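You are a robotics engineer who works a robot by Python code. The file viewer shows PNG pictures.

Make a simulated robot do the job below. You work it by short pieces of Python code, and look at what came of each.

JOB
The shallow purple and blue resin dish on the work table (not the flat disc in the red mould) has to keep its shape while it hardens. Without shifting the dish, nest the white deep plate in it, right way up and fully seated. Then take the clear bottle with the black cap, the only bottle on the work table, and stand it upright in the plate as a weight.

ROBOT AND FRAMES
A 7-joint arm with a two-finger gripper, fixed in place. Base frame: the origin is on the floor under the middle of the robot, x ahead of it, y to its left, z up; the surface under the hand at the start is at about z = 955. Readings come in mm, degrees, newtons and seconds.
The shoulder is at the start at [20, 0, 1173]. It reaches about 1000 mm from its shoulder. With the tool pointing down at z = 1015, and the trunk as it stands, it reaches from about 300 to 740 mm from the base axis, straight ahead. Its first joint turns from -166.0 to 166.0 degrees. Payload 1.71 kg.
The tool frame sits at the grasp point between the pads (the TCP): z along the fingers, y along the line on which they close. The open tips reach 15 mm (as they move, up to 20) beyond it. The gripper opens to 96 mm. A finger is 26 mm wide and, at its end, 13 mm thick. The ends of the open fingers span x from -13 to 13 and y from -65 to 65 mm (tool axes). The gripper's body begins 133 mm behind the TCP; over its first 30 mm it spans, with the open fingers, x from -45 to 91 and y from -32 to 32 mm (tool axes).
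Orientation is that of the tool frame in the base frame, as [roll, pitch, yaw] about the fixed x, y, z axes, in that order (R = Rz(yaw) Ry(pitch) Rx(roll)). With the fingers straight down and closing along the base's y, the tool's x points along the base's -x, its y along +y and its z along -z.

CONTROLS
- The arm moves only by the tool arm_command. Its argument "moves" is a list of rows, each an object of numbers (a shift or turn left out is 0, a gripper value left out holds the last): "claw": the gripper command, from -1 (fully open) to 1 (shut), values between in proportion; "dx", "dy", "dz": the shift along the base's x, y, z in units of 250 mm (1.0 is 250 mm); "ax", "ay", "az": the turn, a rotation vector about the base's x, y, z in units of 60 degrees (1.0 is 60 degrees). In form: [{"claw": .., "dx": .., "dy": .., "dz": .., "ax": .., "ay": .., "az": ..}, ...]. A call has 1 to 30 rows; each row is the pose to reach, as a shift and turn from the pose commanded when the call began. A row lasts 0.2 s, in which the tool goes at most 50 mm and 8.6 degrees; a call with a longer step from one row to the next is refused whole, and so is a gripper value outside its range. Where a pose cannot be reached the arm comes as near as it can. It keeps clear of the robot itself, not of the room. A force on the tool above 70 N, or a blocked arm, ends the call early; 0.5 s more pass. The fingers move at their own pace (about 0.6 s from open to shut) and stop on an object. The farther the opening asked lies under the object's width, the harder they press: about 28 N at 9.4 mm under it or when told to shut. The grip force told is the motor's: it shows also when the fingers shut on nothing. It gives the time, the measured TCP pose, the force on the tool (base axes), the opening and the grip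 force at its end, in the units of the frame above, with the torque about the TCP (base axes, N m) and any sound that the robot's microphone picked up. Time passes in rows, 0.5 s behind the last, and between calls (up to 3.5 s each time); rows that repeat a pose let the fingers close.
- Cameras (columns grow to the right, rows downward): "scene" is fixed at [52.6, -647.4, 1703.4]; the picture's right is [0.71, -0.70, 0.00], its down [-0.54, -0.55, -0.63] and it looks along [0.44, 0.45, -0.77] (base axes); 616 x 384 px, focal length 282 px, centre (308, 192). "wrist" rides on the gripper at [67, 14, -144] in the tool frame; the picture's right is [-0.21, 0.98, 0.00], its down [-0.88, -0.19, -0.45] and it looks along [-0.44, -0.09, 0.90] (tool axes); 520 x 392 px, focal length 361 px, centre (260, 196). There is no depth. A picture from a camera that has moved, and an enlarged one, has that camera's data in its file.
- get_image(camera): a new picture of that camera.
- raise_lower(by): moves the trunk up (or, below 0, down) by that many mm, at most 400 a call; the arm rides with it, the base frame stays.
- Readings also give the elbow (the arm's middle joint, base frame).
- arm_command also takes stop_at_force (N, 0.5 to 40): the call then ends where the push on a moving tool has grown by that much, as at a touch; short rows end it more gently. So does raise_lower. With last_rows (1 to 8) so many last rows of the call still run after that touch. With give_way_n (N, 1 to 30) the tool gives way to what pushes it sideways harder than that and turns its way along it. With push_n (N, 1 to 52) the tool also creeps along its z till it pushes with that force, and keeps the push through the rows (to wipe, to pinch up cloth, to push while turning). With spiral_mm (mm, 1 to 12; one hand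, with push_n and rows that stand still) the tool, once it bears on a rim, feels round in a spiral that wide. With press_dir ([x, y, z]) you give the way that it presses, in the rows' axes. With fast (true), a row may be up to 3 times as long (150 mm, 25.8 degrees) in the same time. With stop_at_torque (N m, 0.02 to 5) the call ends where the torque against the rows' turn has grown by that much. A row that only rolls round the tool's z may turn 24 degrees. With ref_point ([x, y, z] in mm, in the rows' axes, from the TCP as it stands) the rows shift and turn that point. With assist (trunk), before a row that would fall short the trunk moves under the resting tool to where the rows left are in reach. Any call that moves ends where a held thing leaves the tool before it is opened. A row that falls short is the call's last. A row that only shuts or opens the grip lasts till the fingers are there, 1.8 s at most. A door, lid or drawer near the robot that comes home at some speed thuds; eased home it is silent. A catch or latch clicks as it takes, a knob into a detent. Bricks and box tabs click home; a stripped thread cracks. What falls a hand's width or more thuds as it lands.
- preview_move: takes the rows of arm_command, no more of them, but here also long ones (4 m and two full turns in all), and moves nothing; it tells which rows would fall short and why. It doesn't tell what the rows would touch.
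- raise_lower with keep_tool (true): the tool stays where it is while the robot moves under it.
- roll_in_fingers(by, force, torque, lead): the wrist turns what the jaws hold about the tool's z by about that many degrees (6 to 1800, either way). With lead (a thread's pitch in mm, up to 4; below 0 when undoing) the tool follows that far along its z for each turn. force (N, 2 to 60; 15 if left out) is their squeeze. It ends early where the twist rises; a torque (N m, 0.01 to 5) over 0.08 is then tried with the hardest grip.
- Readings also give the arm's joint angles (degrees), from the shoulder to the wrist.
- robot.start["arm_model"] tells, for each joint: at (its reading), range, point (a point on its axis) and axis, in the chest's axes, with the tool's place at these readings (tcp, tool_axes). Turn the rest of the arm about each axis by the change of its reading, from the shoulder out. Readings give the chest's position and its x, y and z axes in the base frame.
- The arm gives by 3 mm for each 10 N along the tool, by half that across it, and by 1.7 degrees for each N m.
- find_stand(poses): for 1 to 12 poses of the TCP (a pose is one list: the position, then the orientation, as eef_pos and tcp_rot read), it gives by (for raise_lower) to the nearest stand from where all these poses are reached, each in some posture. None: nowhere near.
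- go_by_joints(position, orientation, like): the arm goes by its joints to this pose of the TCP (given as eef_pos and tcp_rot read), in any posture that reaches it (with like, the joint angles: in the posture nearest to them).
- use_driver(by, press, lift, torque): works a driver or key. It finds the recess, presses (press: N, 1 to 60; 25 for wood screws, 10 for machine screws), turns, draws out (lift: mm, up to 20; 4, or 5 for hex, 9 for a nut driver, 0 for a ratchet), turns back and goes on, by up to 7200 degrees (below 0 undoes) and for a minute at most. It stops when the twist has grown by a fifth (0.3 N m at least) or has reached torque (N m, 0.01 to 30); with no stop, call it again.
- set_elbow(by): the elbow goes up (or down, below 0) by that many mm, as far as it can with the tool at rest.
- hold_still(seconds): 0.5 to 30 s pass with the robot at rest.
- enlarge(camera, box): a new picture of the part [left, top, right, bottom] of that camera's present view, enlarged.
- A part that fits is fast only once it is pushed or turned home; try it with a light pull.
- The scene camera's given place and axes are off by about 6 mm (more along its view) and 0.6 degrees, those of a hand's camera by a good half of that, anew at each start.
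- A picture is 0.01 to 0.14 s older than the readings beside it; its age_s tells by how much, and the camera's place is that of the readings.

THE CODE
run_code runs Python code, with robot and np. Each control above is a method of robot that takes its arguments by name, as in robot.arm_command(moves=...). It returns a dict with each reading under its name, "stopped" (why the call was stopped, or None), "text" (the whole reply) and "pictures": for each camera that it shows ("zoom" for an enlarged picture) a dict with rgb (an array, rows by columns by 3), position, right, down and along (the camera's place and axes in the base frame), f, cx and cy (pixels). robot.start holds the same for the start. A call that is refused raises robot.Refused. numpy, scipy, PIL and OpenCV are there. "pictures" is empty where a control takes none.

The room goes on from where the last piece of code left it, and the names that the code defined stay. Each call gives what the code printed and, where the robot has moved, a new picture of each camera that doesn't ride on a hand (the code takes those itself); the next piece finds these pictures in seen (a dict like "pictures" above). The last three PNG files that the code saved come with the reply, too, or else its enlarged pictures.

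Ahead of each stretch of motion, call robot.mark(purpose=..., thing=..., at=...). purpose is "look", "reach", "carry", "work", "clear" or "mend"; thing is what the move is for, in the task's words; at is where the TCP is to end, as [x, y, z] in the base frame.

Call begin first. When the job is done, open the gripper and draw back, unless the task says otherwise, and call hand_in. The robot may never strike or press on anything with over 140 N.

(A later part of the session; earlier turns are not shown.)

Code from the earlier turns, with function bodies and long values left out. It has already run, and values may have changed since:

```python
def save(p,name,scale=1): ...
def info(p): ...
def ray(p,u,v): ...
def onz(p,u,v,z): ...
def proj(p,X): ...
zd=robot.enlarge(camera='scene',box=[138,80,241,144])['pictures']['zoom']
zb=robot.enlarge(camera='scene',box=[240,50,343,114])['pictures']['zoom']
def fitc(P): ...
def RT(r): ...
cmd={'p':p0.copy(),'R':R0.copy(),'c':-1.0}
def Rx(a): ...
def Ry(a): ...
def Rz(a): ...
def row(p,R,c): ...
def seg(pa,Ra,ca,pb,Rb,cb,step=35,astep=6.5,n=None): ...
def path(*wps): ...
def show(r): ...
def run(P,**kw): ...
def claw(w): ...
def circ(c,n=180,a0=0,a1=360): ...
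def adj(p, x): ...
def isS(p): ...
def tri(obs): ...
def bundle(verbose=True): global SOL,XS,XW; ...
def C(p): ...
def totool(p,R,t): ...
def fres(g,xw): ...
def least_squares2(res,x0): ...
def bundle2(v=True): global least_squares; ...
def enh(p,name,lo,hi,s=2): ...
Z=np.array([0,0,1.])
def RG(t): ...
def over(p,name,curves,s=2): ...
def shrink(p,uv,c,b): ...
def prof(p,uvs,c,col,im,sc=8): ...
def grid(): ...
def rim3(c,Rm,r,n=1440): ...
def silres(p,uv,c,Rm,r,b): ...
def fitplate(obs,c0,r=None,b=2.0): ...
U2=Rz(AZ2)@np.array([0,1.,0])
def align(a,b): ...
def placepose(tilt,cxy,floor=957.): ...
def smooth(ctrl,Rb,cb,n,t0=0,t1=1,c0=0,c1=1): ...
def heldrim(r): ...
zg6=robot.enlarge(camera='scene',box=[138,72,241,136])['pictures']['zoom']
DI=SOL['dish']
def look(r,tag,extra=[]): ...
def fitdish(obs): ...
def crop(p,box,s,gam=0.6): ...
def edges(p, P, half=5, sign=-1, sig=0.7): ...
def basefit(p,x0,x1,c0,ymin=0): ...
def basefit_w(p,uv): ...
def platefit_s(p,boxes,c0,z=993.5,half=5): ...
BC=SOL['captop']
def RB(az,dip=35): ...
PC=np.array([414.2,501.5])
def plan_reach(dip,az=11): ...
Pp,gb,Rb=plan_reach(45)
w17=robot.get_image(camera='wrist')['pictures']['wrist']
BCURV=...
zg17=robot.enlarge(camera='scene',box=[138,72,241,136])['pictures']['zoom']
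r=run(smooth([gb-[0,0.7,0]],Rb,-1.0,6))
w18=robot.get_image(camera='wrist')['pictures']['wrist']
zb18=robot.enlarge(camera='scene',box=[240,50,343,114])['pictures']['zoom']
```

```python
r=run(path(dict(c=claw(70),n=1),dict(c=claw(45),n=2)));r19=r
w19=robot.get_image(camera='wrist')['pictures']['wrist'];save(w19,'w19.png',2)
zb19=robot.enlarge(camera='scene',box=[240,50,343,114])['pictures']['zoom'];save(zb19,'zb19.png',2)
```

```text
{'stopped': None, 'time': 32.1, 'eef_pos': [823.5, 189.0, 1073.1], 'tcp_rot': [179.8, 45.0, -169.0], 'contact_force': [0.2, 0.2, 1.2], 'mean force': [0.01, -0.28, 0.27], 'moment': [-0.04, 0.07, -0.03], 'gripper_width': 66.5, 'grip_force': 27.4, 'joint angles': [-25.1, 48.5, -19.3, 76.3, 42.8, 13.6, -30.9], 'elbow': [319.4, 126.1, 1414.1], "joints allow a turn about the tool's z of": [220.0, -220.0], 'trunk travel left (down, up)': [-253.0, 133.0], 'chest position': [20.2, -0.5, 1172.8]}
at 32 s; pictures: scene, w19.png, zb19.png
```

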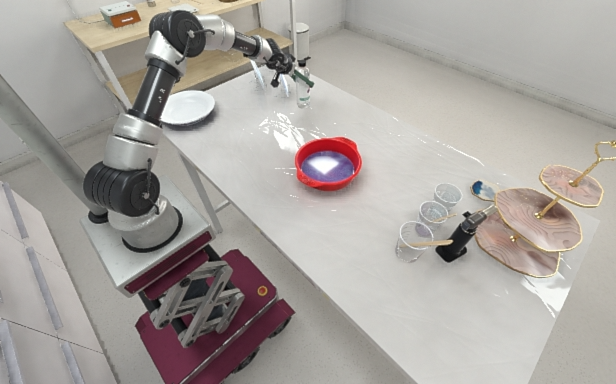

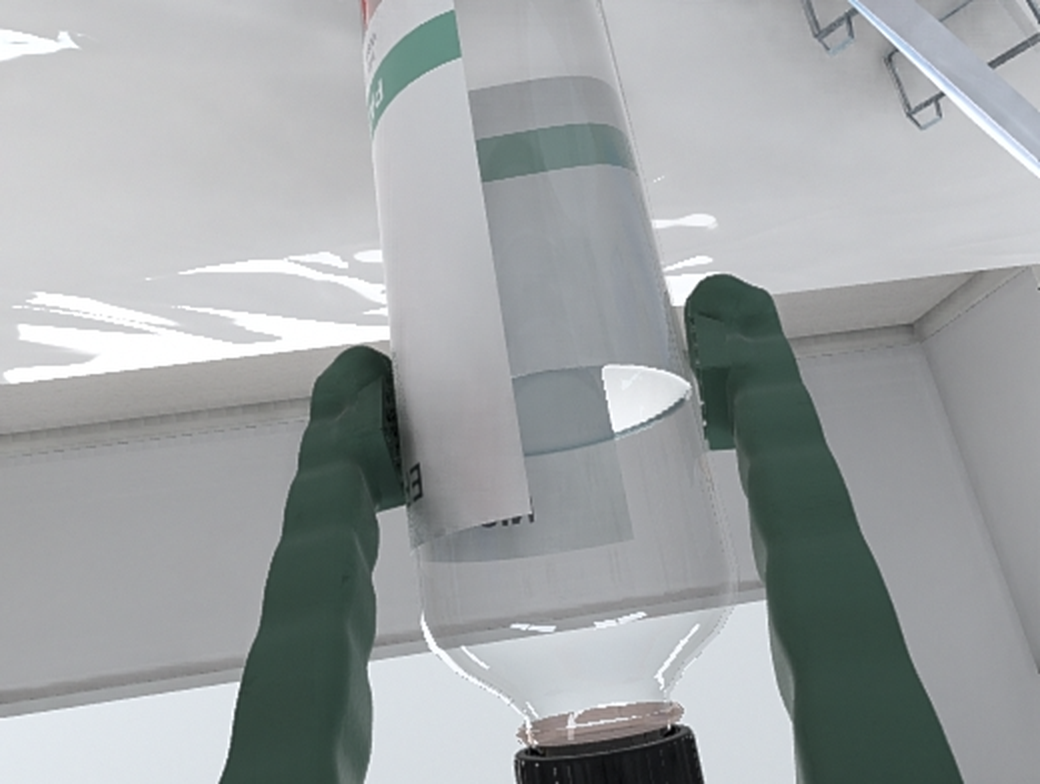

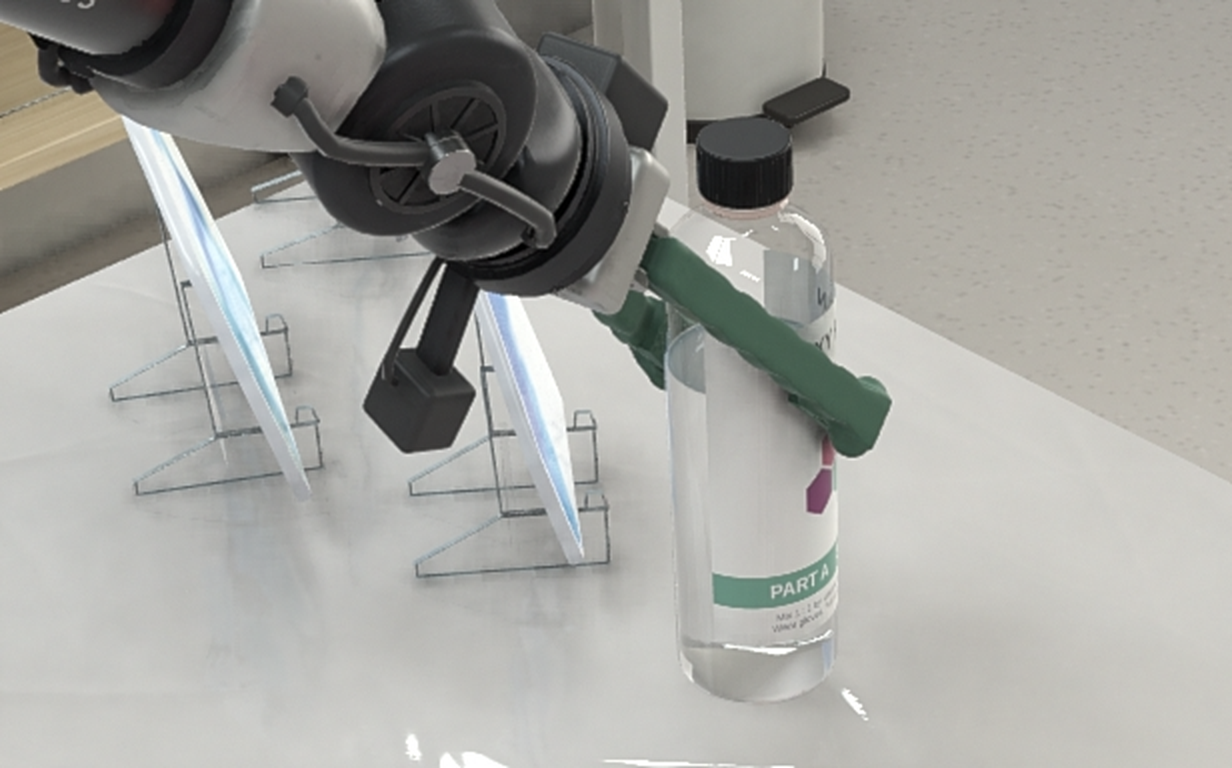

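```python
AZP=55;Hp=Rz(AZP)@np.array([1.,0,0]);PC=np.array([413.9,501.4]);gp=np.r_[PC,1072+10]+Hp*3;Rp=RB(AZP,45)
robot.mark(purpose='carry',thing='clear bottle with the black cap',at=gp.round(0).tolist())
b19=cmd['p'].copy()
r=run(path(dict(p=b19+Z*8,n=1),dict(p=b19+Z*24,n=1),dict(p=b19+[-8,0,48],n=1)));r20=r
w20=robot.get_image(camera='wrist')['pictures']['wrist'];save(w20,'w20.png',2)
zb20=robot.enlarge(camera='scene',box=[240,45,343,109])['pictures']['zoom'];save(zb20,'zb20.png',2)
P=smooth([cmd['p']+[-150,-10,50],gp+[90,-130,85],gp+Z*62],Rp,cmd['c'],18)
print(np.round([x[0] for x in P]))
print(robot.preview_move(moves=[row(*x) for x in P]+[row(gp,Rp,0),row(gp-Rp[:,2]*130,Rp,0)])['text'])
```

```text
{'stopped': None, 'time': 33.5, 'eef_pos': [816.6, 189.3, 1121.7], 'tcp_rot': [179.7, 45.0, -169.0], 'contact_force': [-1.4, 0.1, 0.9], 'moment': [0.0, -0.02, 0.02], 'gripper_width': 58.7, 'grip_force': 24.3, 'joint angles': [-28.0, 44.7, -24.0, 76.1, 40.4, 18.7, -27.2], 'elbow': [297.5, 131.4, 1433.7], "joints allow a turn about the tool's z of": [210.0, -220.0], 'trunk travel left (down, up)': [-253.0, 133.0], 'chest position': [20.1, -0.3, 1172.8]}
[[ 806.  188. 1124.]
 [ 782.  190. 1131.]
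 [ 751.  196. 1139.]
 [ 721.  208. 1145.]
 [ 692.  222. 1150.]
 [ 664.  239. 1154.]
 [ 637.  258. 1157.]
 [ 612.  278. 1159.]
 [ 587.  300. 1160.]
 [ 563.  323. 1160.]
 [ 541.  347. 1160.]
 [ 519.  371. 1159.]
 [ 497.  396. 1157.]
 [ 477.  421. 1155.]
 [ 457.  447. 1152.]
 [ 437.  473. 1149.]
 [ 423.  494. 1146.]
 [ 416.  504. 1144.]]
every row is in reach
at 34 s; pictures: scene, w20.png, zb20.png
```

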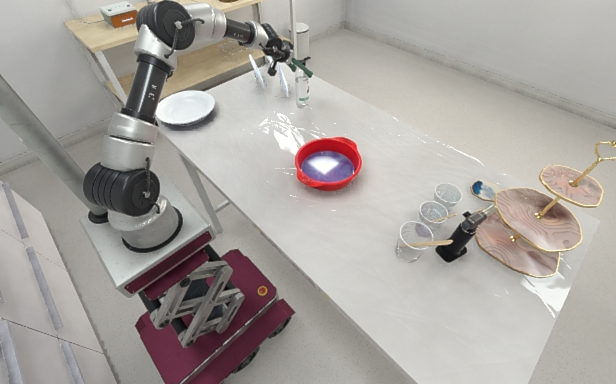

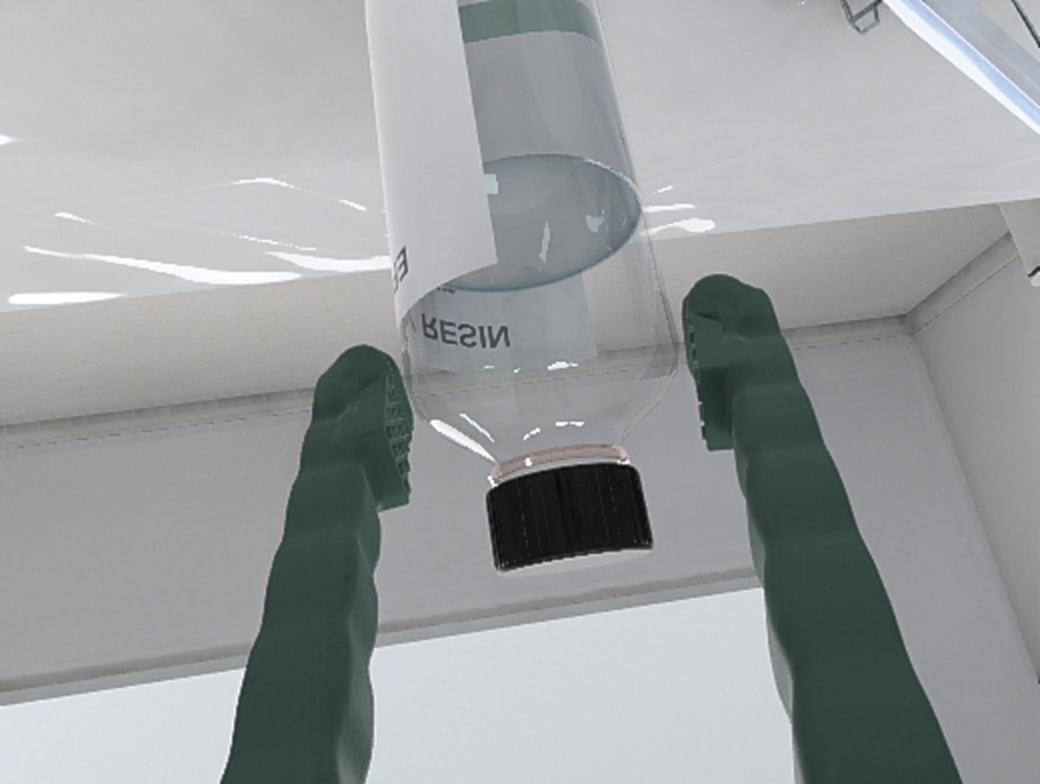

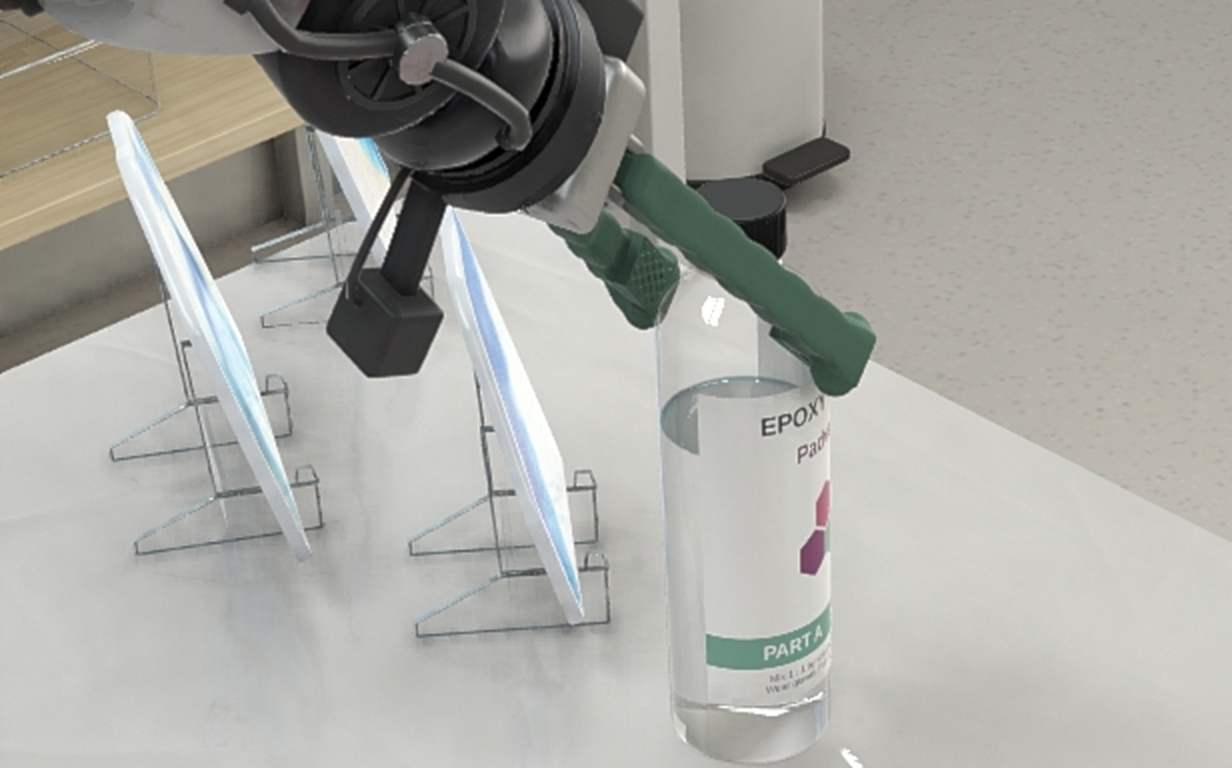

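```python
print(r20['text'])
wc20=robot.enlarge(camera='wrist',box=[170,140,390,306])['pictures']['zoom']
X=tri([(C(zb20),738,202),(C(w20),575,561)]);print(X, tri([(C(zb),745,139),(C(w17),568,494)]))
over(wc20,'wc20.png',[(circ([X[0],X[1],z,rr],40),(255,0,0)) for z,rr in[(X[2],16),(X[2]-18,16),(1130,16),(1115,30)]])
R20,p20=RT(r20);print(R20.T@(X-p20),cmd['p'])
```

```text
time: 33.5
eef_pos: [816.6, 189.3, 1121.7]
tcp_rot: [179.7, 45.0, -169.0]
contact_force: [-1.4, 0.1, 0.9]
moment: [0.0, -0.02, 0.02]
gripper_width: 58.7
grip_force: 24.3
joint angles: [-28.0, 44.7, -24.0, 76.1, 40.4, 18.7, -27.2]
elbow: [297.5, 131.4, 1433.7]
joints allow a turn about the tool's z of: [210.0, -220.0]
trunk travel left (down, up): [-253.0, 133.0]
chest position: [20.1, -0.3, 1172.8]
chest axes: [[0.9999, 0.0, -0.0166], [0.0, 1.0, -0.0001], [0.0166, 0.0001, 0.9999]]
[ 819.66693413  188.36193816 1158.56558019] [ 822.35567059  187.58650214 1158.8876848 ]
[-28.07014196  -1.37999805 -24.07321713] [ 817.95055108  188.22262417 1120.        ]
at 34 s; pictures: wc20.png
```

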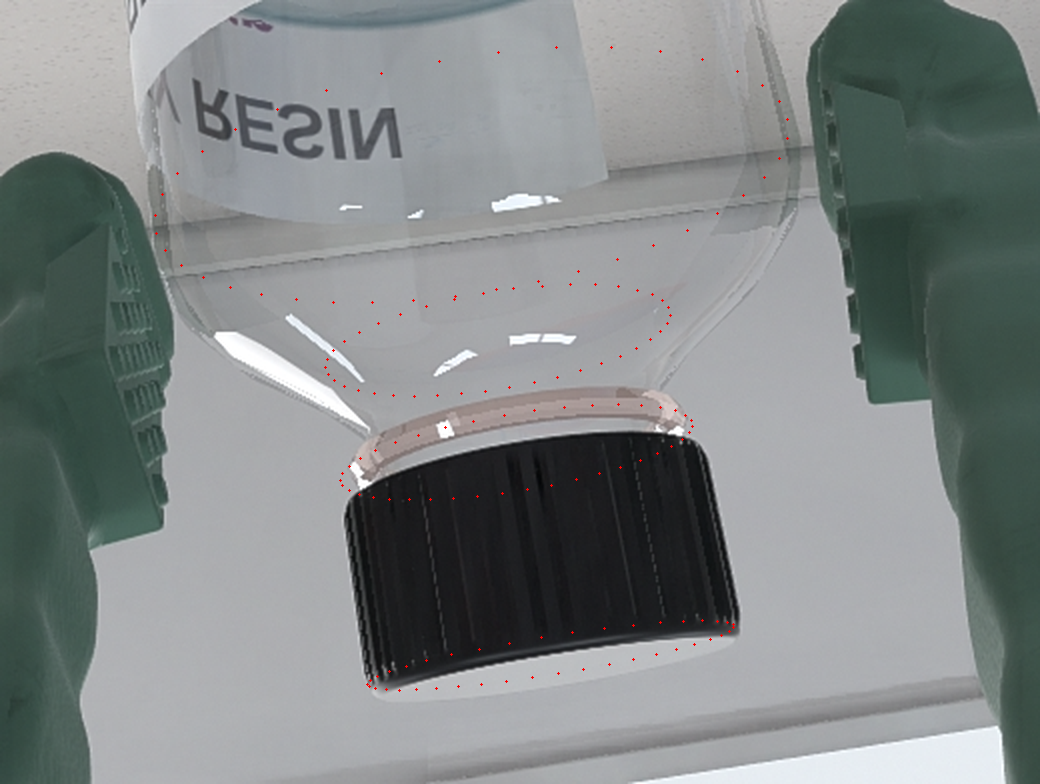

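```python
h=robot.hold_still(seconds=0.5);print(h['text'])
wc21=robot.enlarge(camera='wrist',box=[150,125,400,313])['pictures']['zoom'];save(wc21,'wc21.png',2)
zb21=robot.enlarge(camera='scene',box=[270,45,333,84])['pictures']['zoom'];save(zb21,'zb21.png',2)
```

```text
time: 34.0
eef_pos: [816.6, 189.3, 1121.7]
tcp_rot: [179.7, 45.0, -169.0]
contact_force: [0.2, -0.6, 0.0]
mean force: [-0.31, -0.09, 0.48]
moment: [0.0, 0.02, -0.01]
gripper_width: 58.7
grip_force: 27.4
joint angles: [-28.0, 44.7, -24.0, 76.1, 40.4, 18.7, -27.2]
elbow: [297.5, 131.4, 1433.7]
trunk travel left (down, up): [-253.0, 133.0]
chest position: [20.2, -0.3, 1172.8]
chest axes: [[0.9999, 0.0, -0.0166], [0.0, 1.0, 0.0], [0.0166, 0.0, 0.9999]]
at 34 s; pictures: scene, wc21.png, zb21.png
```

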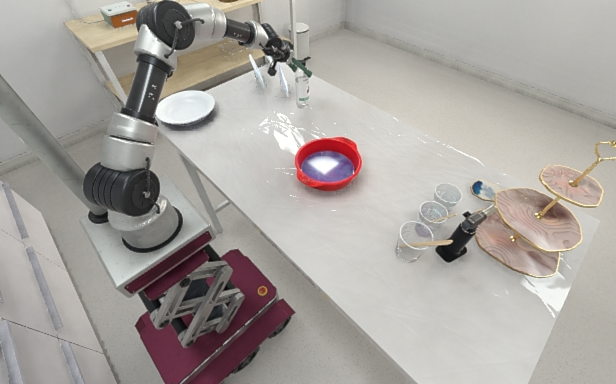

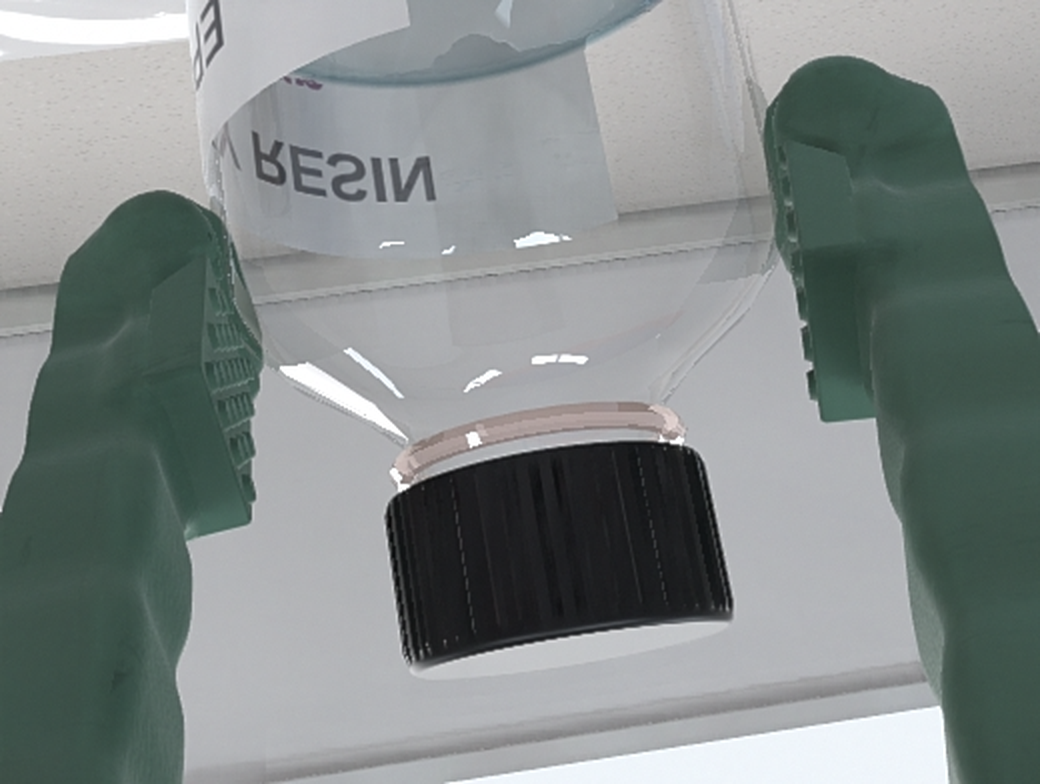

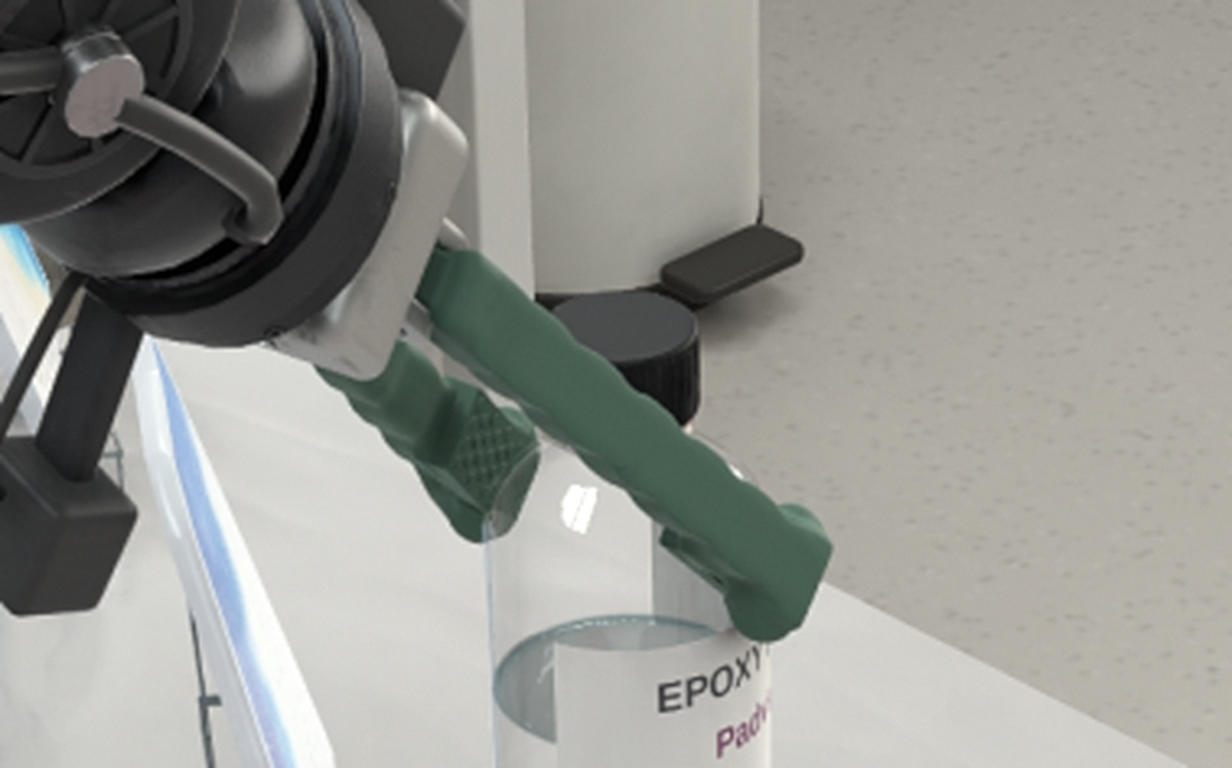

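```python
gp=np.r_[PC,1120+10]-Hp*2.5
robot.mark(purpose='carry',thing='clear bottle with the black cap',at=gp.round(0).tolist())
b21=cmd['p'].copy()
r=run(path(dict(p=b21+Z*3,c=claw(35),n=1),dict(p=b21+Z*14,n=2)));r22=r
wc22=robot.enlarge(camera='wrist',box=[150,125,400,313])['pictures']['zoom'];save(wc22,'wc22.png',2)
zb22=robot.enlarge(camera='scene',box=[240,45,343,109])['pictures']['zoom'];save(zb22,'zb22.png',2)
```

```text
{'stopped': None, 'time': 35.1, 'eef_pos': [818.2, 187.7, 1135.9], 'tcp_rot': [179.7, 45.1, -169.0], 'contact_force': [0.5, 0.1, -4.4], 'moment': [-0.01, 0.0, -0.01], 'gripper_width': 58.7, 'grip_force': 27.7, 'joint angles': [-28.6, 44.1, -25.4, 75.1, 39.5, 20.7, -25.8], 'elbow': [296.5, 131.7, 1439.1], "joints allow a turn about the tool's z of": [210.0, -220.0], 'trunk travel left (down, up)': [-253.0, 133.0], 'chest position': [20.5, -0.4, 1172.8]}
at 35 s; pictures: scene, wc22.png, zb22.png
```

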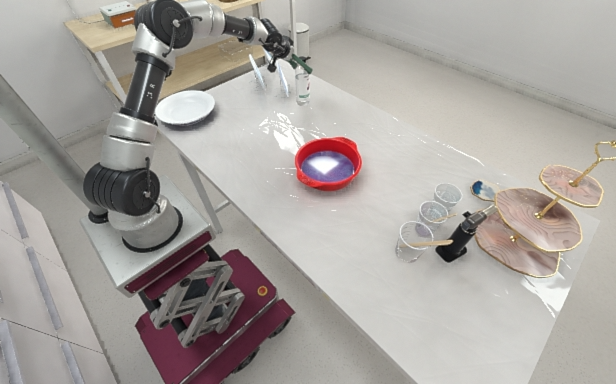

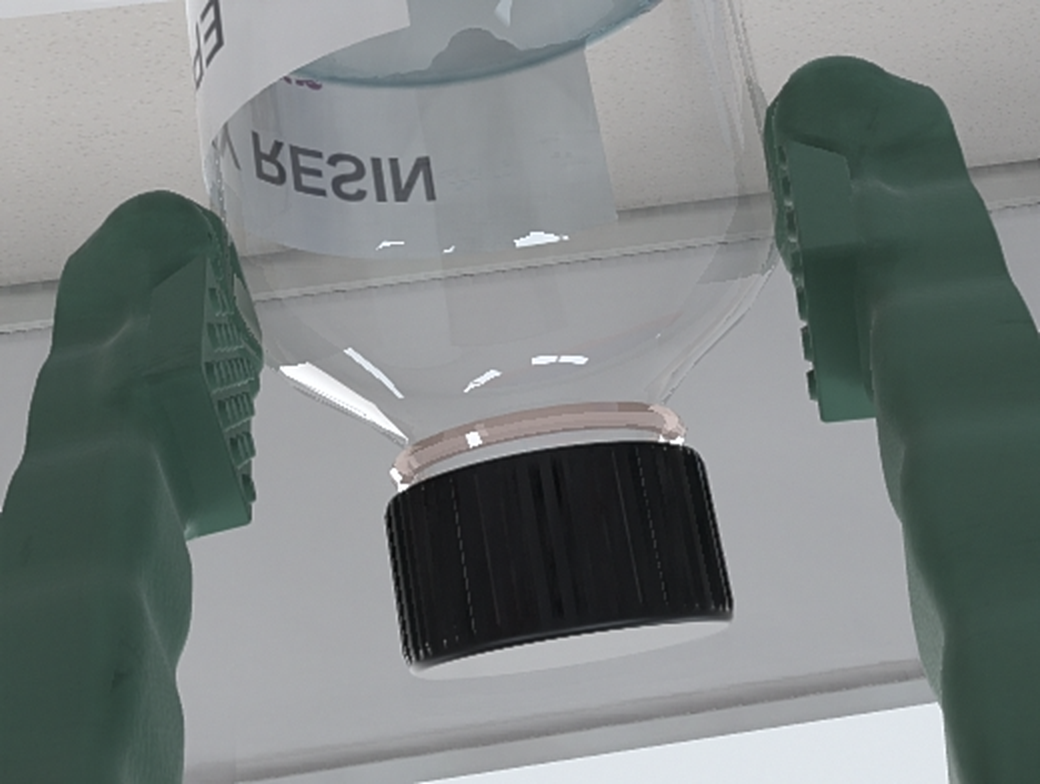

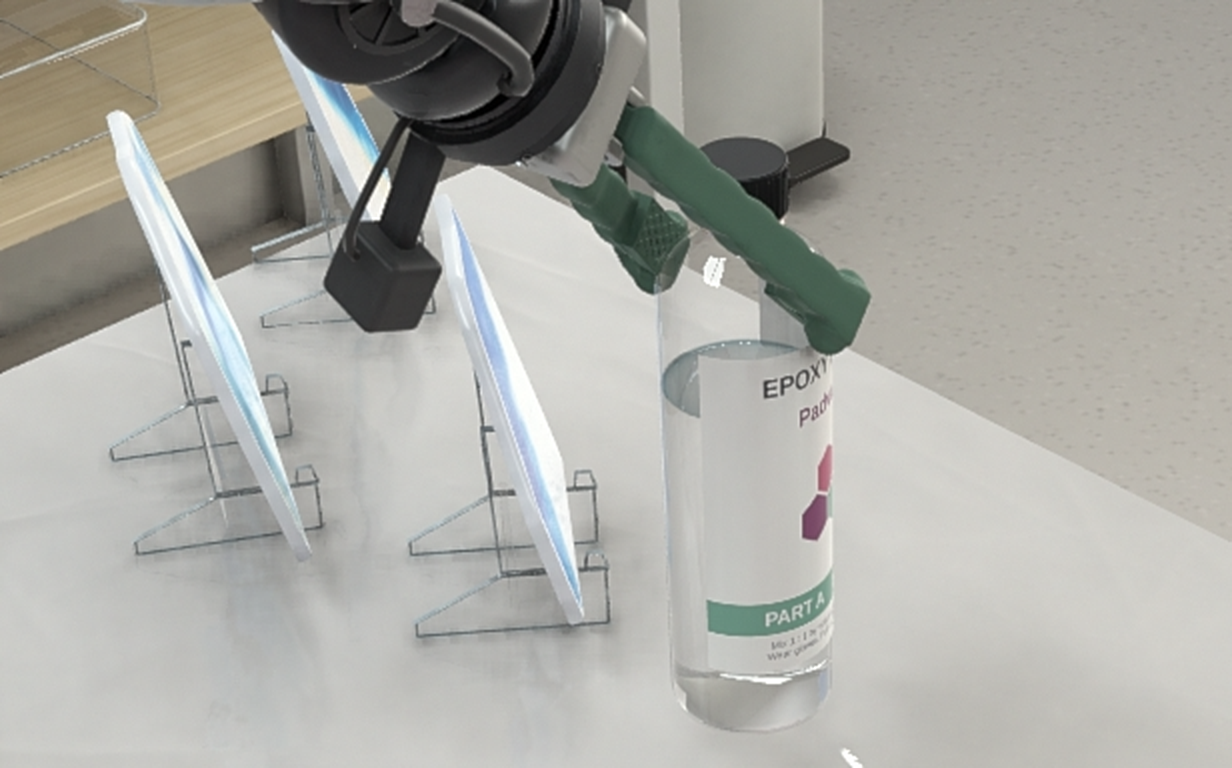

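```python
P=smooth([cmd['p']+[-150,-10,85],gp+[60,-85,105],gp+Z*42],Rp,cmd['c'],22)
print(np.round([x[0] for x in P]))
t=robot.preview_move(moves=[row(*x) for x in P]+[row(gp,Rp,0),row(gp-Rp[:,2]*130,Rp,0)])['text'];print(t)
if t.startswith('every row'):
    r=run(P);r23=r
    w23=robot.get_image(camera='wrist')['pictures']['wrist'];over(w23,'w23.png',[(circ([*PC,993.5,125]),(255,0,0))])
    wc23=robot.enlarge(camera='wrist',box=[150,125,400,313])['pictures']['zoom'];save(wc23,'wc23.png',2)
    zg23=robot.enlarge(camera='scene',box=[100,25,276,135])['pictures']['zoom'];over(zg23,'zg23.png',[(circ([*PC,993.5,125]),(255,0,0)),(circ([*PC,1004,29],30),(255,0,0)),(circ([*PC,1210,16],30),(255,0,0))])
```

```text
[[ 809.  188. 1139.]
 [ 791.  189. 1148.]
 [ 767.  193. 1160.]
 [ 743.  201. 1170.]
 [ 719.  211. 1178.]
 [ 696.  223. 1186.]
 [ 674.  236. 1192.]
 [ 652.  251. 1197.]
 [ 631.  266. 1202.]
 [ 610.  283. 1205.]
 [ 590.  301. 1208.]
 [ 570.  319. 1209.]
 [ 551.  337. 1210.]
 [ 532.  356. 1210.]
 [ 513.  376. 1209.]
 [ 495.  396. 1207.]
 [ 478.  416. 1204.]
 [ 461.  436. 1200.]
 [ 445.  457. 1194.]
 [ 429.  477. 1185.]
 [ 418.  492. 1177.]
 [ 412.  499. 1172.]]
every row is in reach
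{'stopped': None, 'time': 40.6, 'eef_pos': [411.1, 498.5, 1173.9], 'tcp_rot': [179.4, 45.5, -125.3], 'contact_force': [0.8, -0.1, -3.5], 'moment': [-0.02, -0.02, 0.01], 'gripper_width': 58.7, 'grip_force': 27.7, 'joint angles': [-55.7, 17.1, -3.6, 113.0, 32.5, 4.7, -33.9], 'elbow': [107.3, 126.5, 1545.7], "joints allow a turn about the tool's z of": [100.0, -240.0], 'trunk travel left (down, up)': [-253.0, 133.0], 'chest position': [19.4, 0.8, 1172.7]}
at 41 s; pictures: scene, w23.png, wc23.png, zg23.png
```

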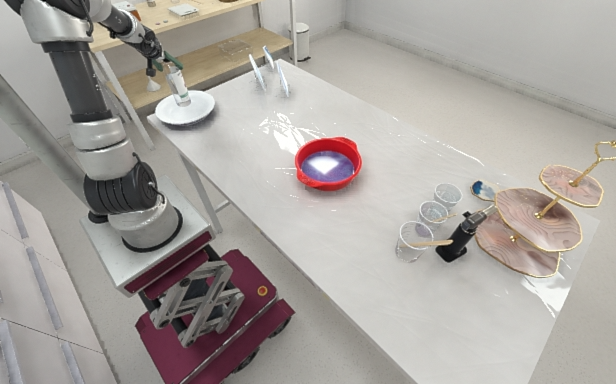

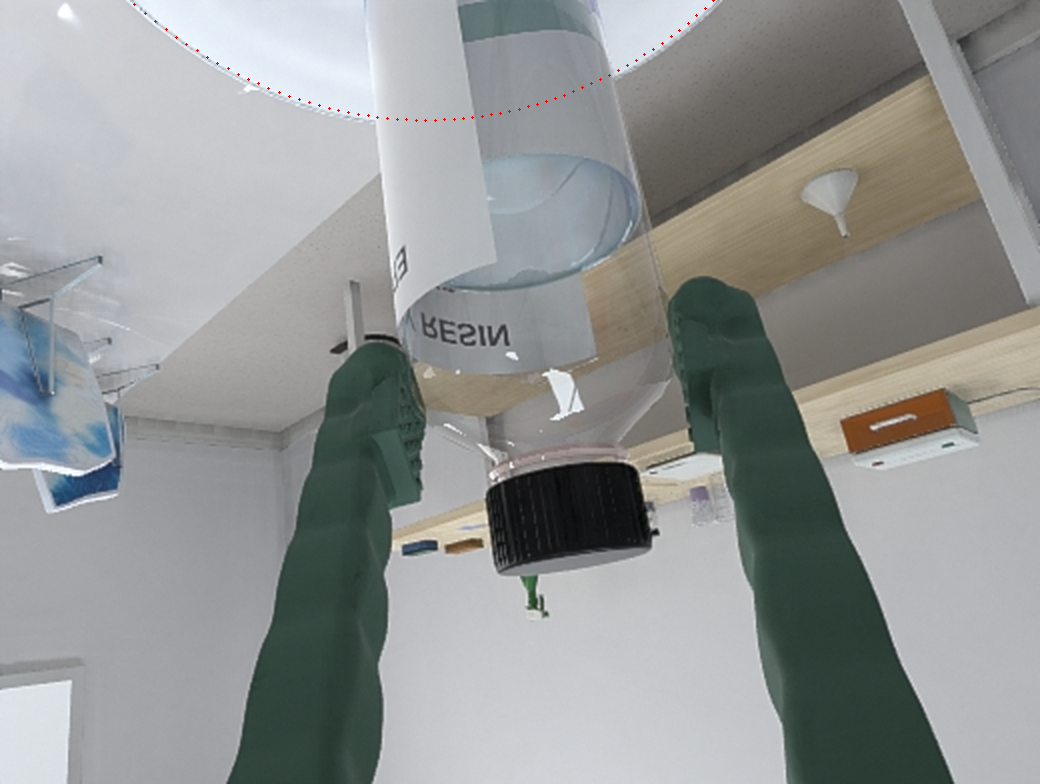

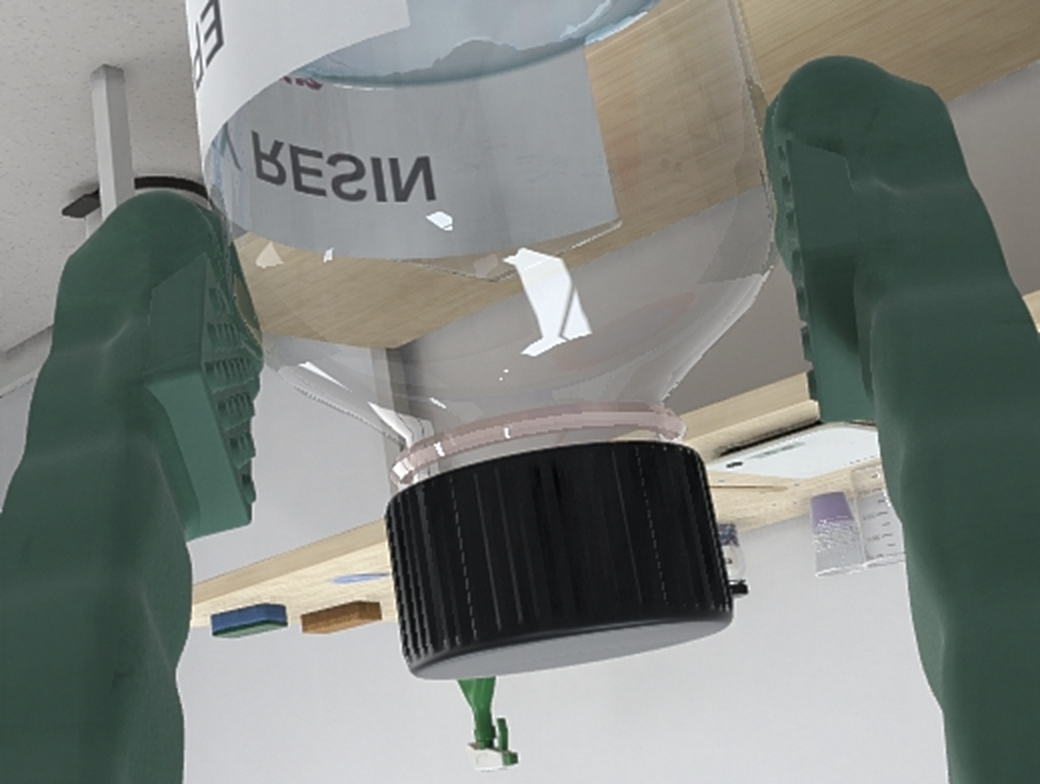

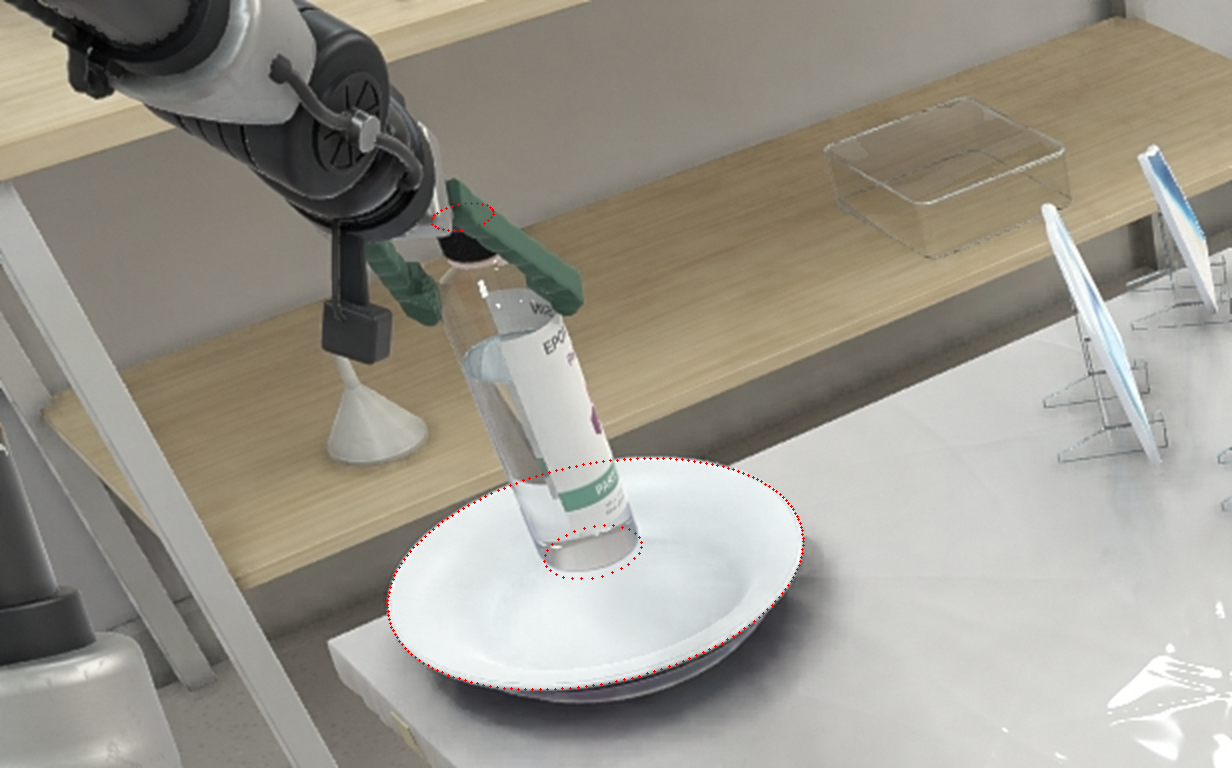

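```python
P=path(dict(p=gp+[1,0.5,8],step=5),dict(p=gp+[1,0.5,-7],step=1.5))
r=run(P,stop_at_force=3.5);r24=r
if r['stopped'] is not None: cmd['p']=np.array(r['eef_pos'],float)
wc24=robot.enlarge(camera='wrist',box=[150,125,400,313])['pictures']['zoom'];save(wc24,'wc24.png',2)
zg24=robot.enlarge(camera='scene',box=[125,55,253,135])['pictures']['zoom'];over(zg24,'zg24.png',[(circ([*PC,993.5,125]),(255,0,0)),(circ([*PC,963,29],30),(255,0,0))])
```

```text
STOPPED time: 44.2
eef_pos: [412.7, 499.3, 1131.1]
tcp_rot: [179.6, 45.4, -125.3]
contact_force: [0.5, 0.8, -3.9]
moment: [-0.01, 0.04, 0.03]
gripper_width: 58.7
grip_force: 28.1
joint angles: [-44.8, 21.2, 9.6, 115.8, 34.0, -3.1, -37.6]
elbow: [141.8, 131.8, 1532.5]
joints allow a turn about the tool's z of: [270.0, -250.0]
trunk travel left (down, up): [-253.0, 133.0]
chest position: [19.5, 0.7, 1172.6]
chest axes: [[0.9999, 0.0, -0.0167], [0.0, 1.0, -0.0003], [0.0167, 0.0003, 0.9999]]
stopped in row 15: the force on the tool changed by as much as was asked; the commanded pose now lies on the row's line, as far along as the tool got
{'stopped': "stopped in row 15: the force on the tool changed by as much as was asked; the commanded pose now lies on the row's line, as far along as the tool got", 'time': 44.2, 'eef_pos': [412.7, 499.3, 1131.1], 'tcp_rot': [179.6, 45.4, -125.3], 'contact_force': [0.5, 0.8, -3.9], 'moment': [-0.01, 0.04, 0.03], 'gripper_width': 58.7, 'grip_force': 28.1, 'joint angles': [-44.8, 21.2, 9.6, 115.8, 34.0, -3.1, -37.6], 'elbow': [141.8, 131.8, 1532.5], "joints allow a turn about the tool's z of": [270.0, -250.0], 'trunk travel left (down, up)': [-253.0, 133.0], 'chest position': [19.5, 0.7, 1172.6], 'stopped in row 15': "the force on the tool changed by as much as was asked; the commanded pose now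 lies on the row's line, as far along as the tool got"}
at 44 s; pictures: scene, wc24.png, zg24.png
```

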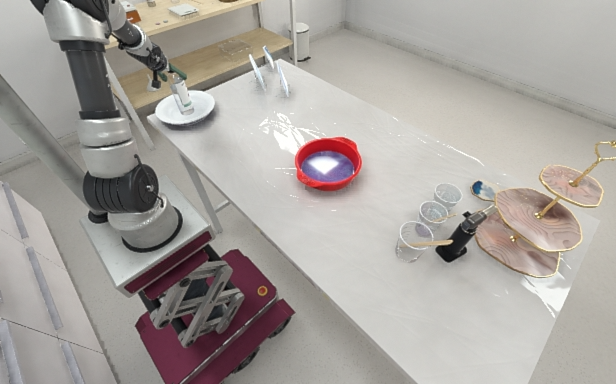

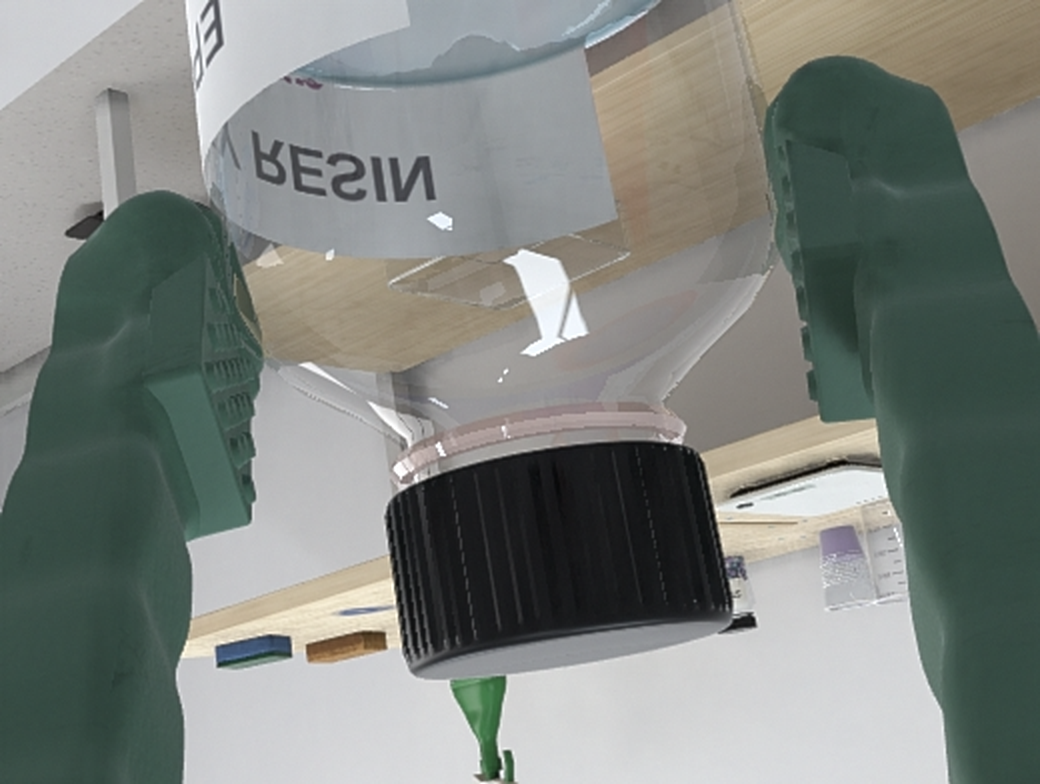

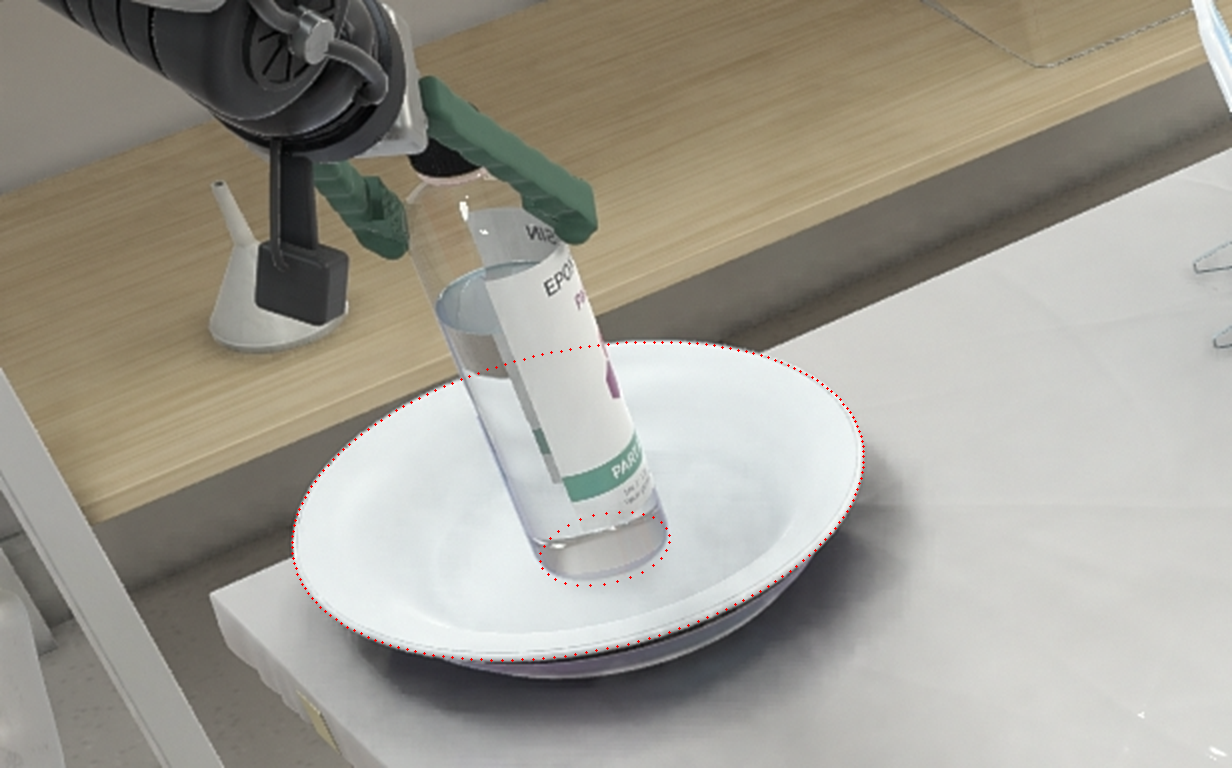

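```python
pend=cmd['p']-Rp[:,2]*140
robot.mark(purpose='clear',thing='clear bottle with the black cap',at=pend.round(0).tolist())
r=run(path(dict(p=cmd['p']-Z*0.9,n=1),dict(c=claw(68),n=1),dict(c=-1.0,n=1)));r25=r
w25=robot.get_image(camera='wrist')['pictures']['wrist'];save(w25,'w25.png',2)
zg25=robot.enlarge(camera='scene',box=[125,55,253,135])['pictures']['zoom'];save(zg25,'zg25.png',2)
P=smooth([pend],Rp,-1.0,7)
print(robot.preview_move(moves=[row(*x) for x in P])['text'])
```

```text
{'stopped': None, 'time': 45.2, 'eef_pos': [411.7, 499.4, 1129.4], 'tcp_rot': [179.9, 45.3, -124.9], 'contact_force': [1.0, 0.2, 0.1], 'mean force': [0.13, 0.12, 0.01], 'moment': [0.02, -0.01, 0.0], 'gripper_width': 96.0, 'grip_force': 0.1, 'joint angles': [-45.1, 21.2, 9.3, 115.9, 34.0, -3.4, -37.7], 'elbow': [141.3, 132.0, 1534.5], "joints allow a turn about the tool's z of": [270.0, -250.0], 'trunk travel left (down, up)': [-253.0, 133.0], 'chest position': [19.4, 0.5, 1172.7]}
every row is in reach
at 45 s; pictures: scene, w25.png, zg25.png
```

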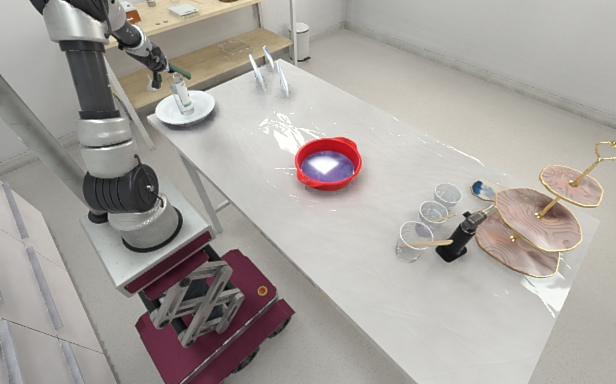

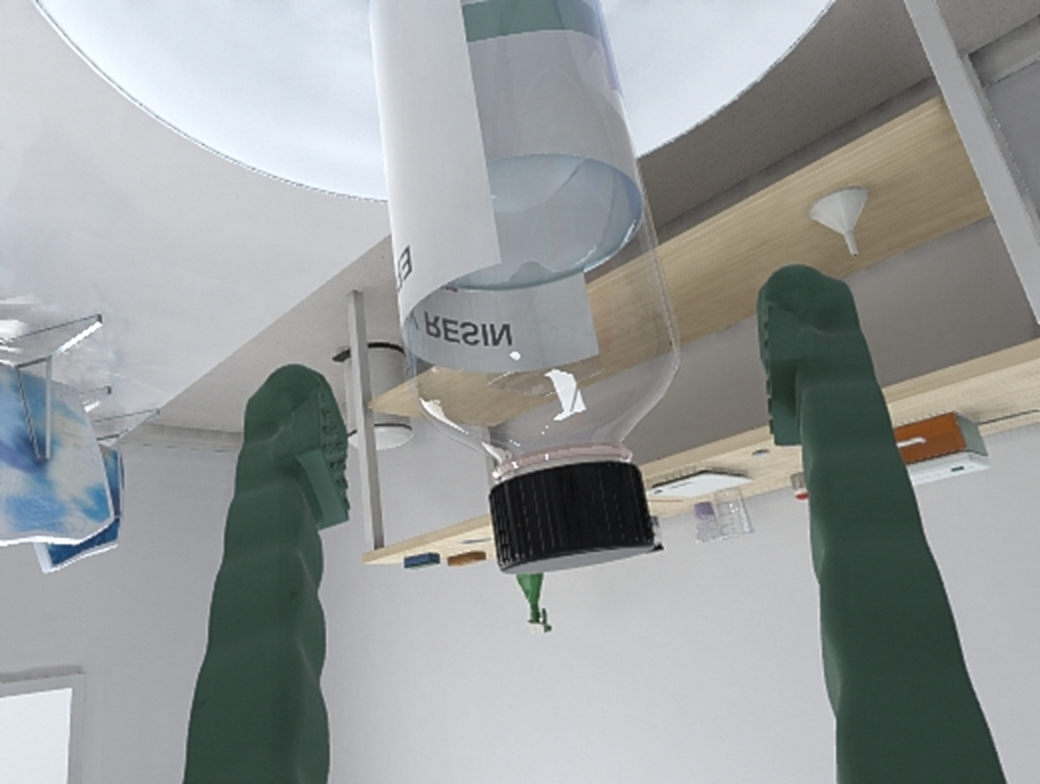

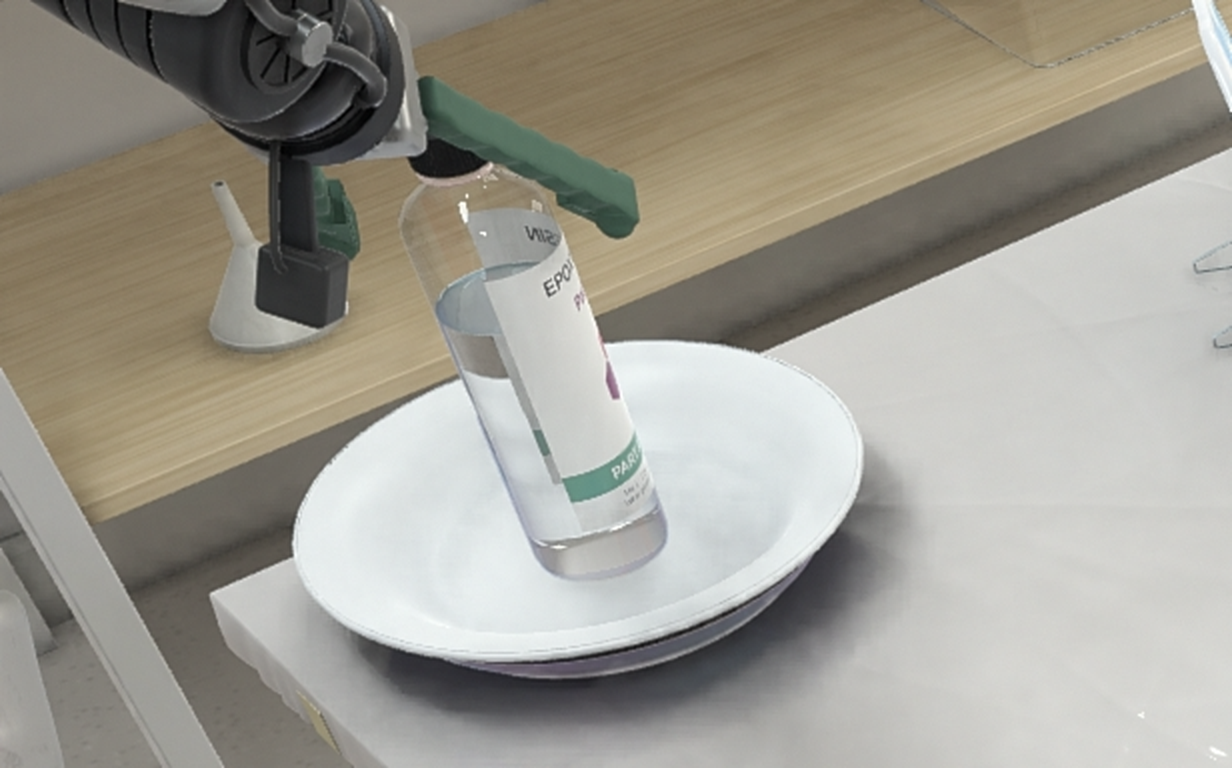

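```python
r=run(P);r26=r
w26=robot.get_image(camera='wrist')['pictures']['wrist'];save(w26,'w26.png',2)
zg26=robot.enlarge(camera='scene',box=[138,72,241,136])['pictures']['zoom']
print('dish',basefit(zg26,235,400,DI+[3,0,0,0]),'at start',basefit(zd,235,390,DI))
print('plate',platefit_s(zg26,[(715,200,960,700),(150,400,715,700)],PC))
zg26b=robot.enlarge(camera='scene',box=[125,55,253,135])['pictures']['zoom'];save(zg26b,'zg26.png',2)
s26=robot.get_image(camera='scene')['pictures']['scene'];save(s26,'s26.png',2)
```

```text
{'stopped': None, 'time': 47.1, 'eef_pos': [355.4, 419.8, 1228.4], 'tcp_rot': [179.0, 45.5, -125.3], 'contact_force': [-0.2, 0.5, -0.5], 'moment': [0.0, -0.04, -0.02], 'gripper_width': 96.0, 'grip_force': 0.1, 'joint angles': [-58.6, 0.5, -6.8, 124.7, 15.8, 9.3, -18.2], 'elbow': [44.8, 34.7, 1573.7], "joints allow a turn about the tool's z of": [210.0, -150.0], 'trunk travel left (down, up)': [-253.0, 133.0], 'chest position': [19.4, 0.6, 1172.6]}
dish (array([415.3, 503.5]), 55, np.float64(0.08)) at start (array([412.2, 502.8]), 51, np.float64(0.06))
plate (array([414.1, 501.3]), 175, np.float64(0.74))
at 47 s; pictures: scene, w26.png, zg26.png, s26.png
```

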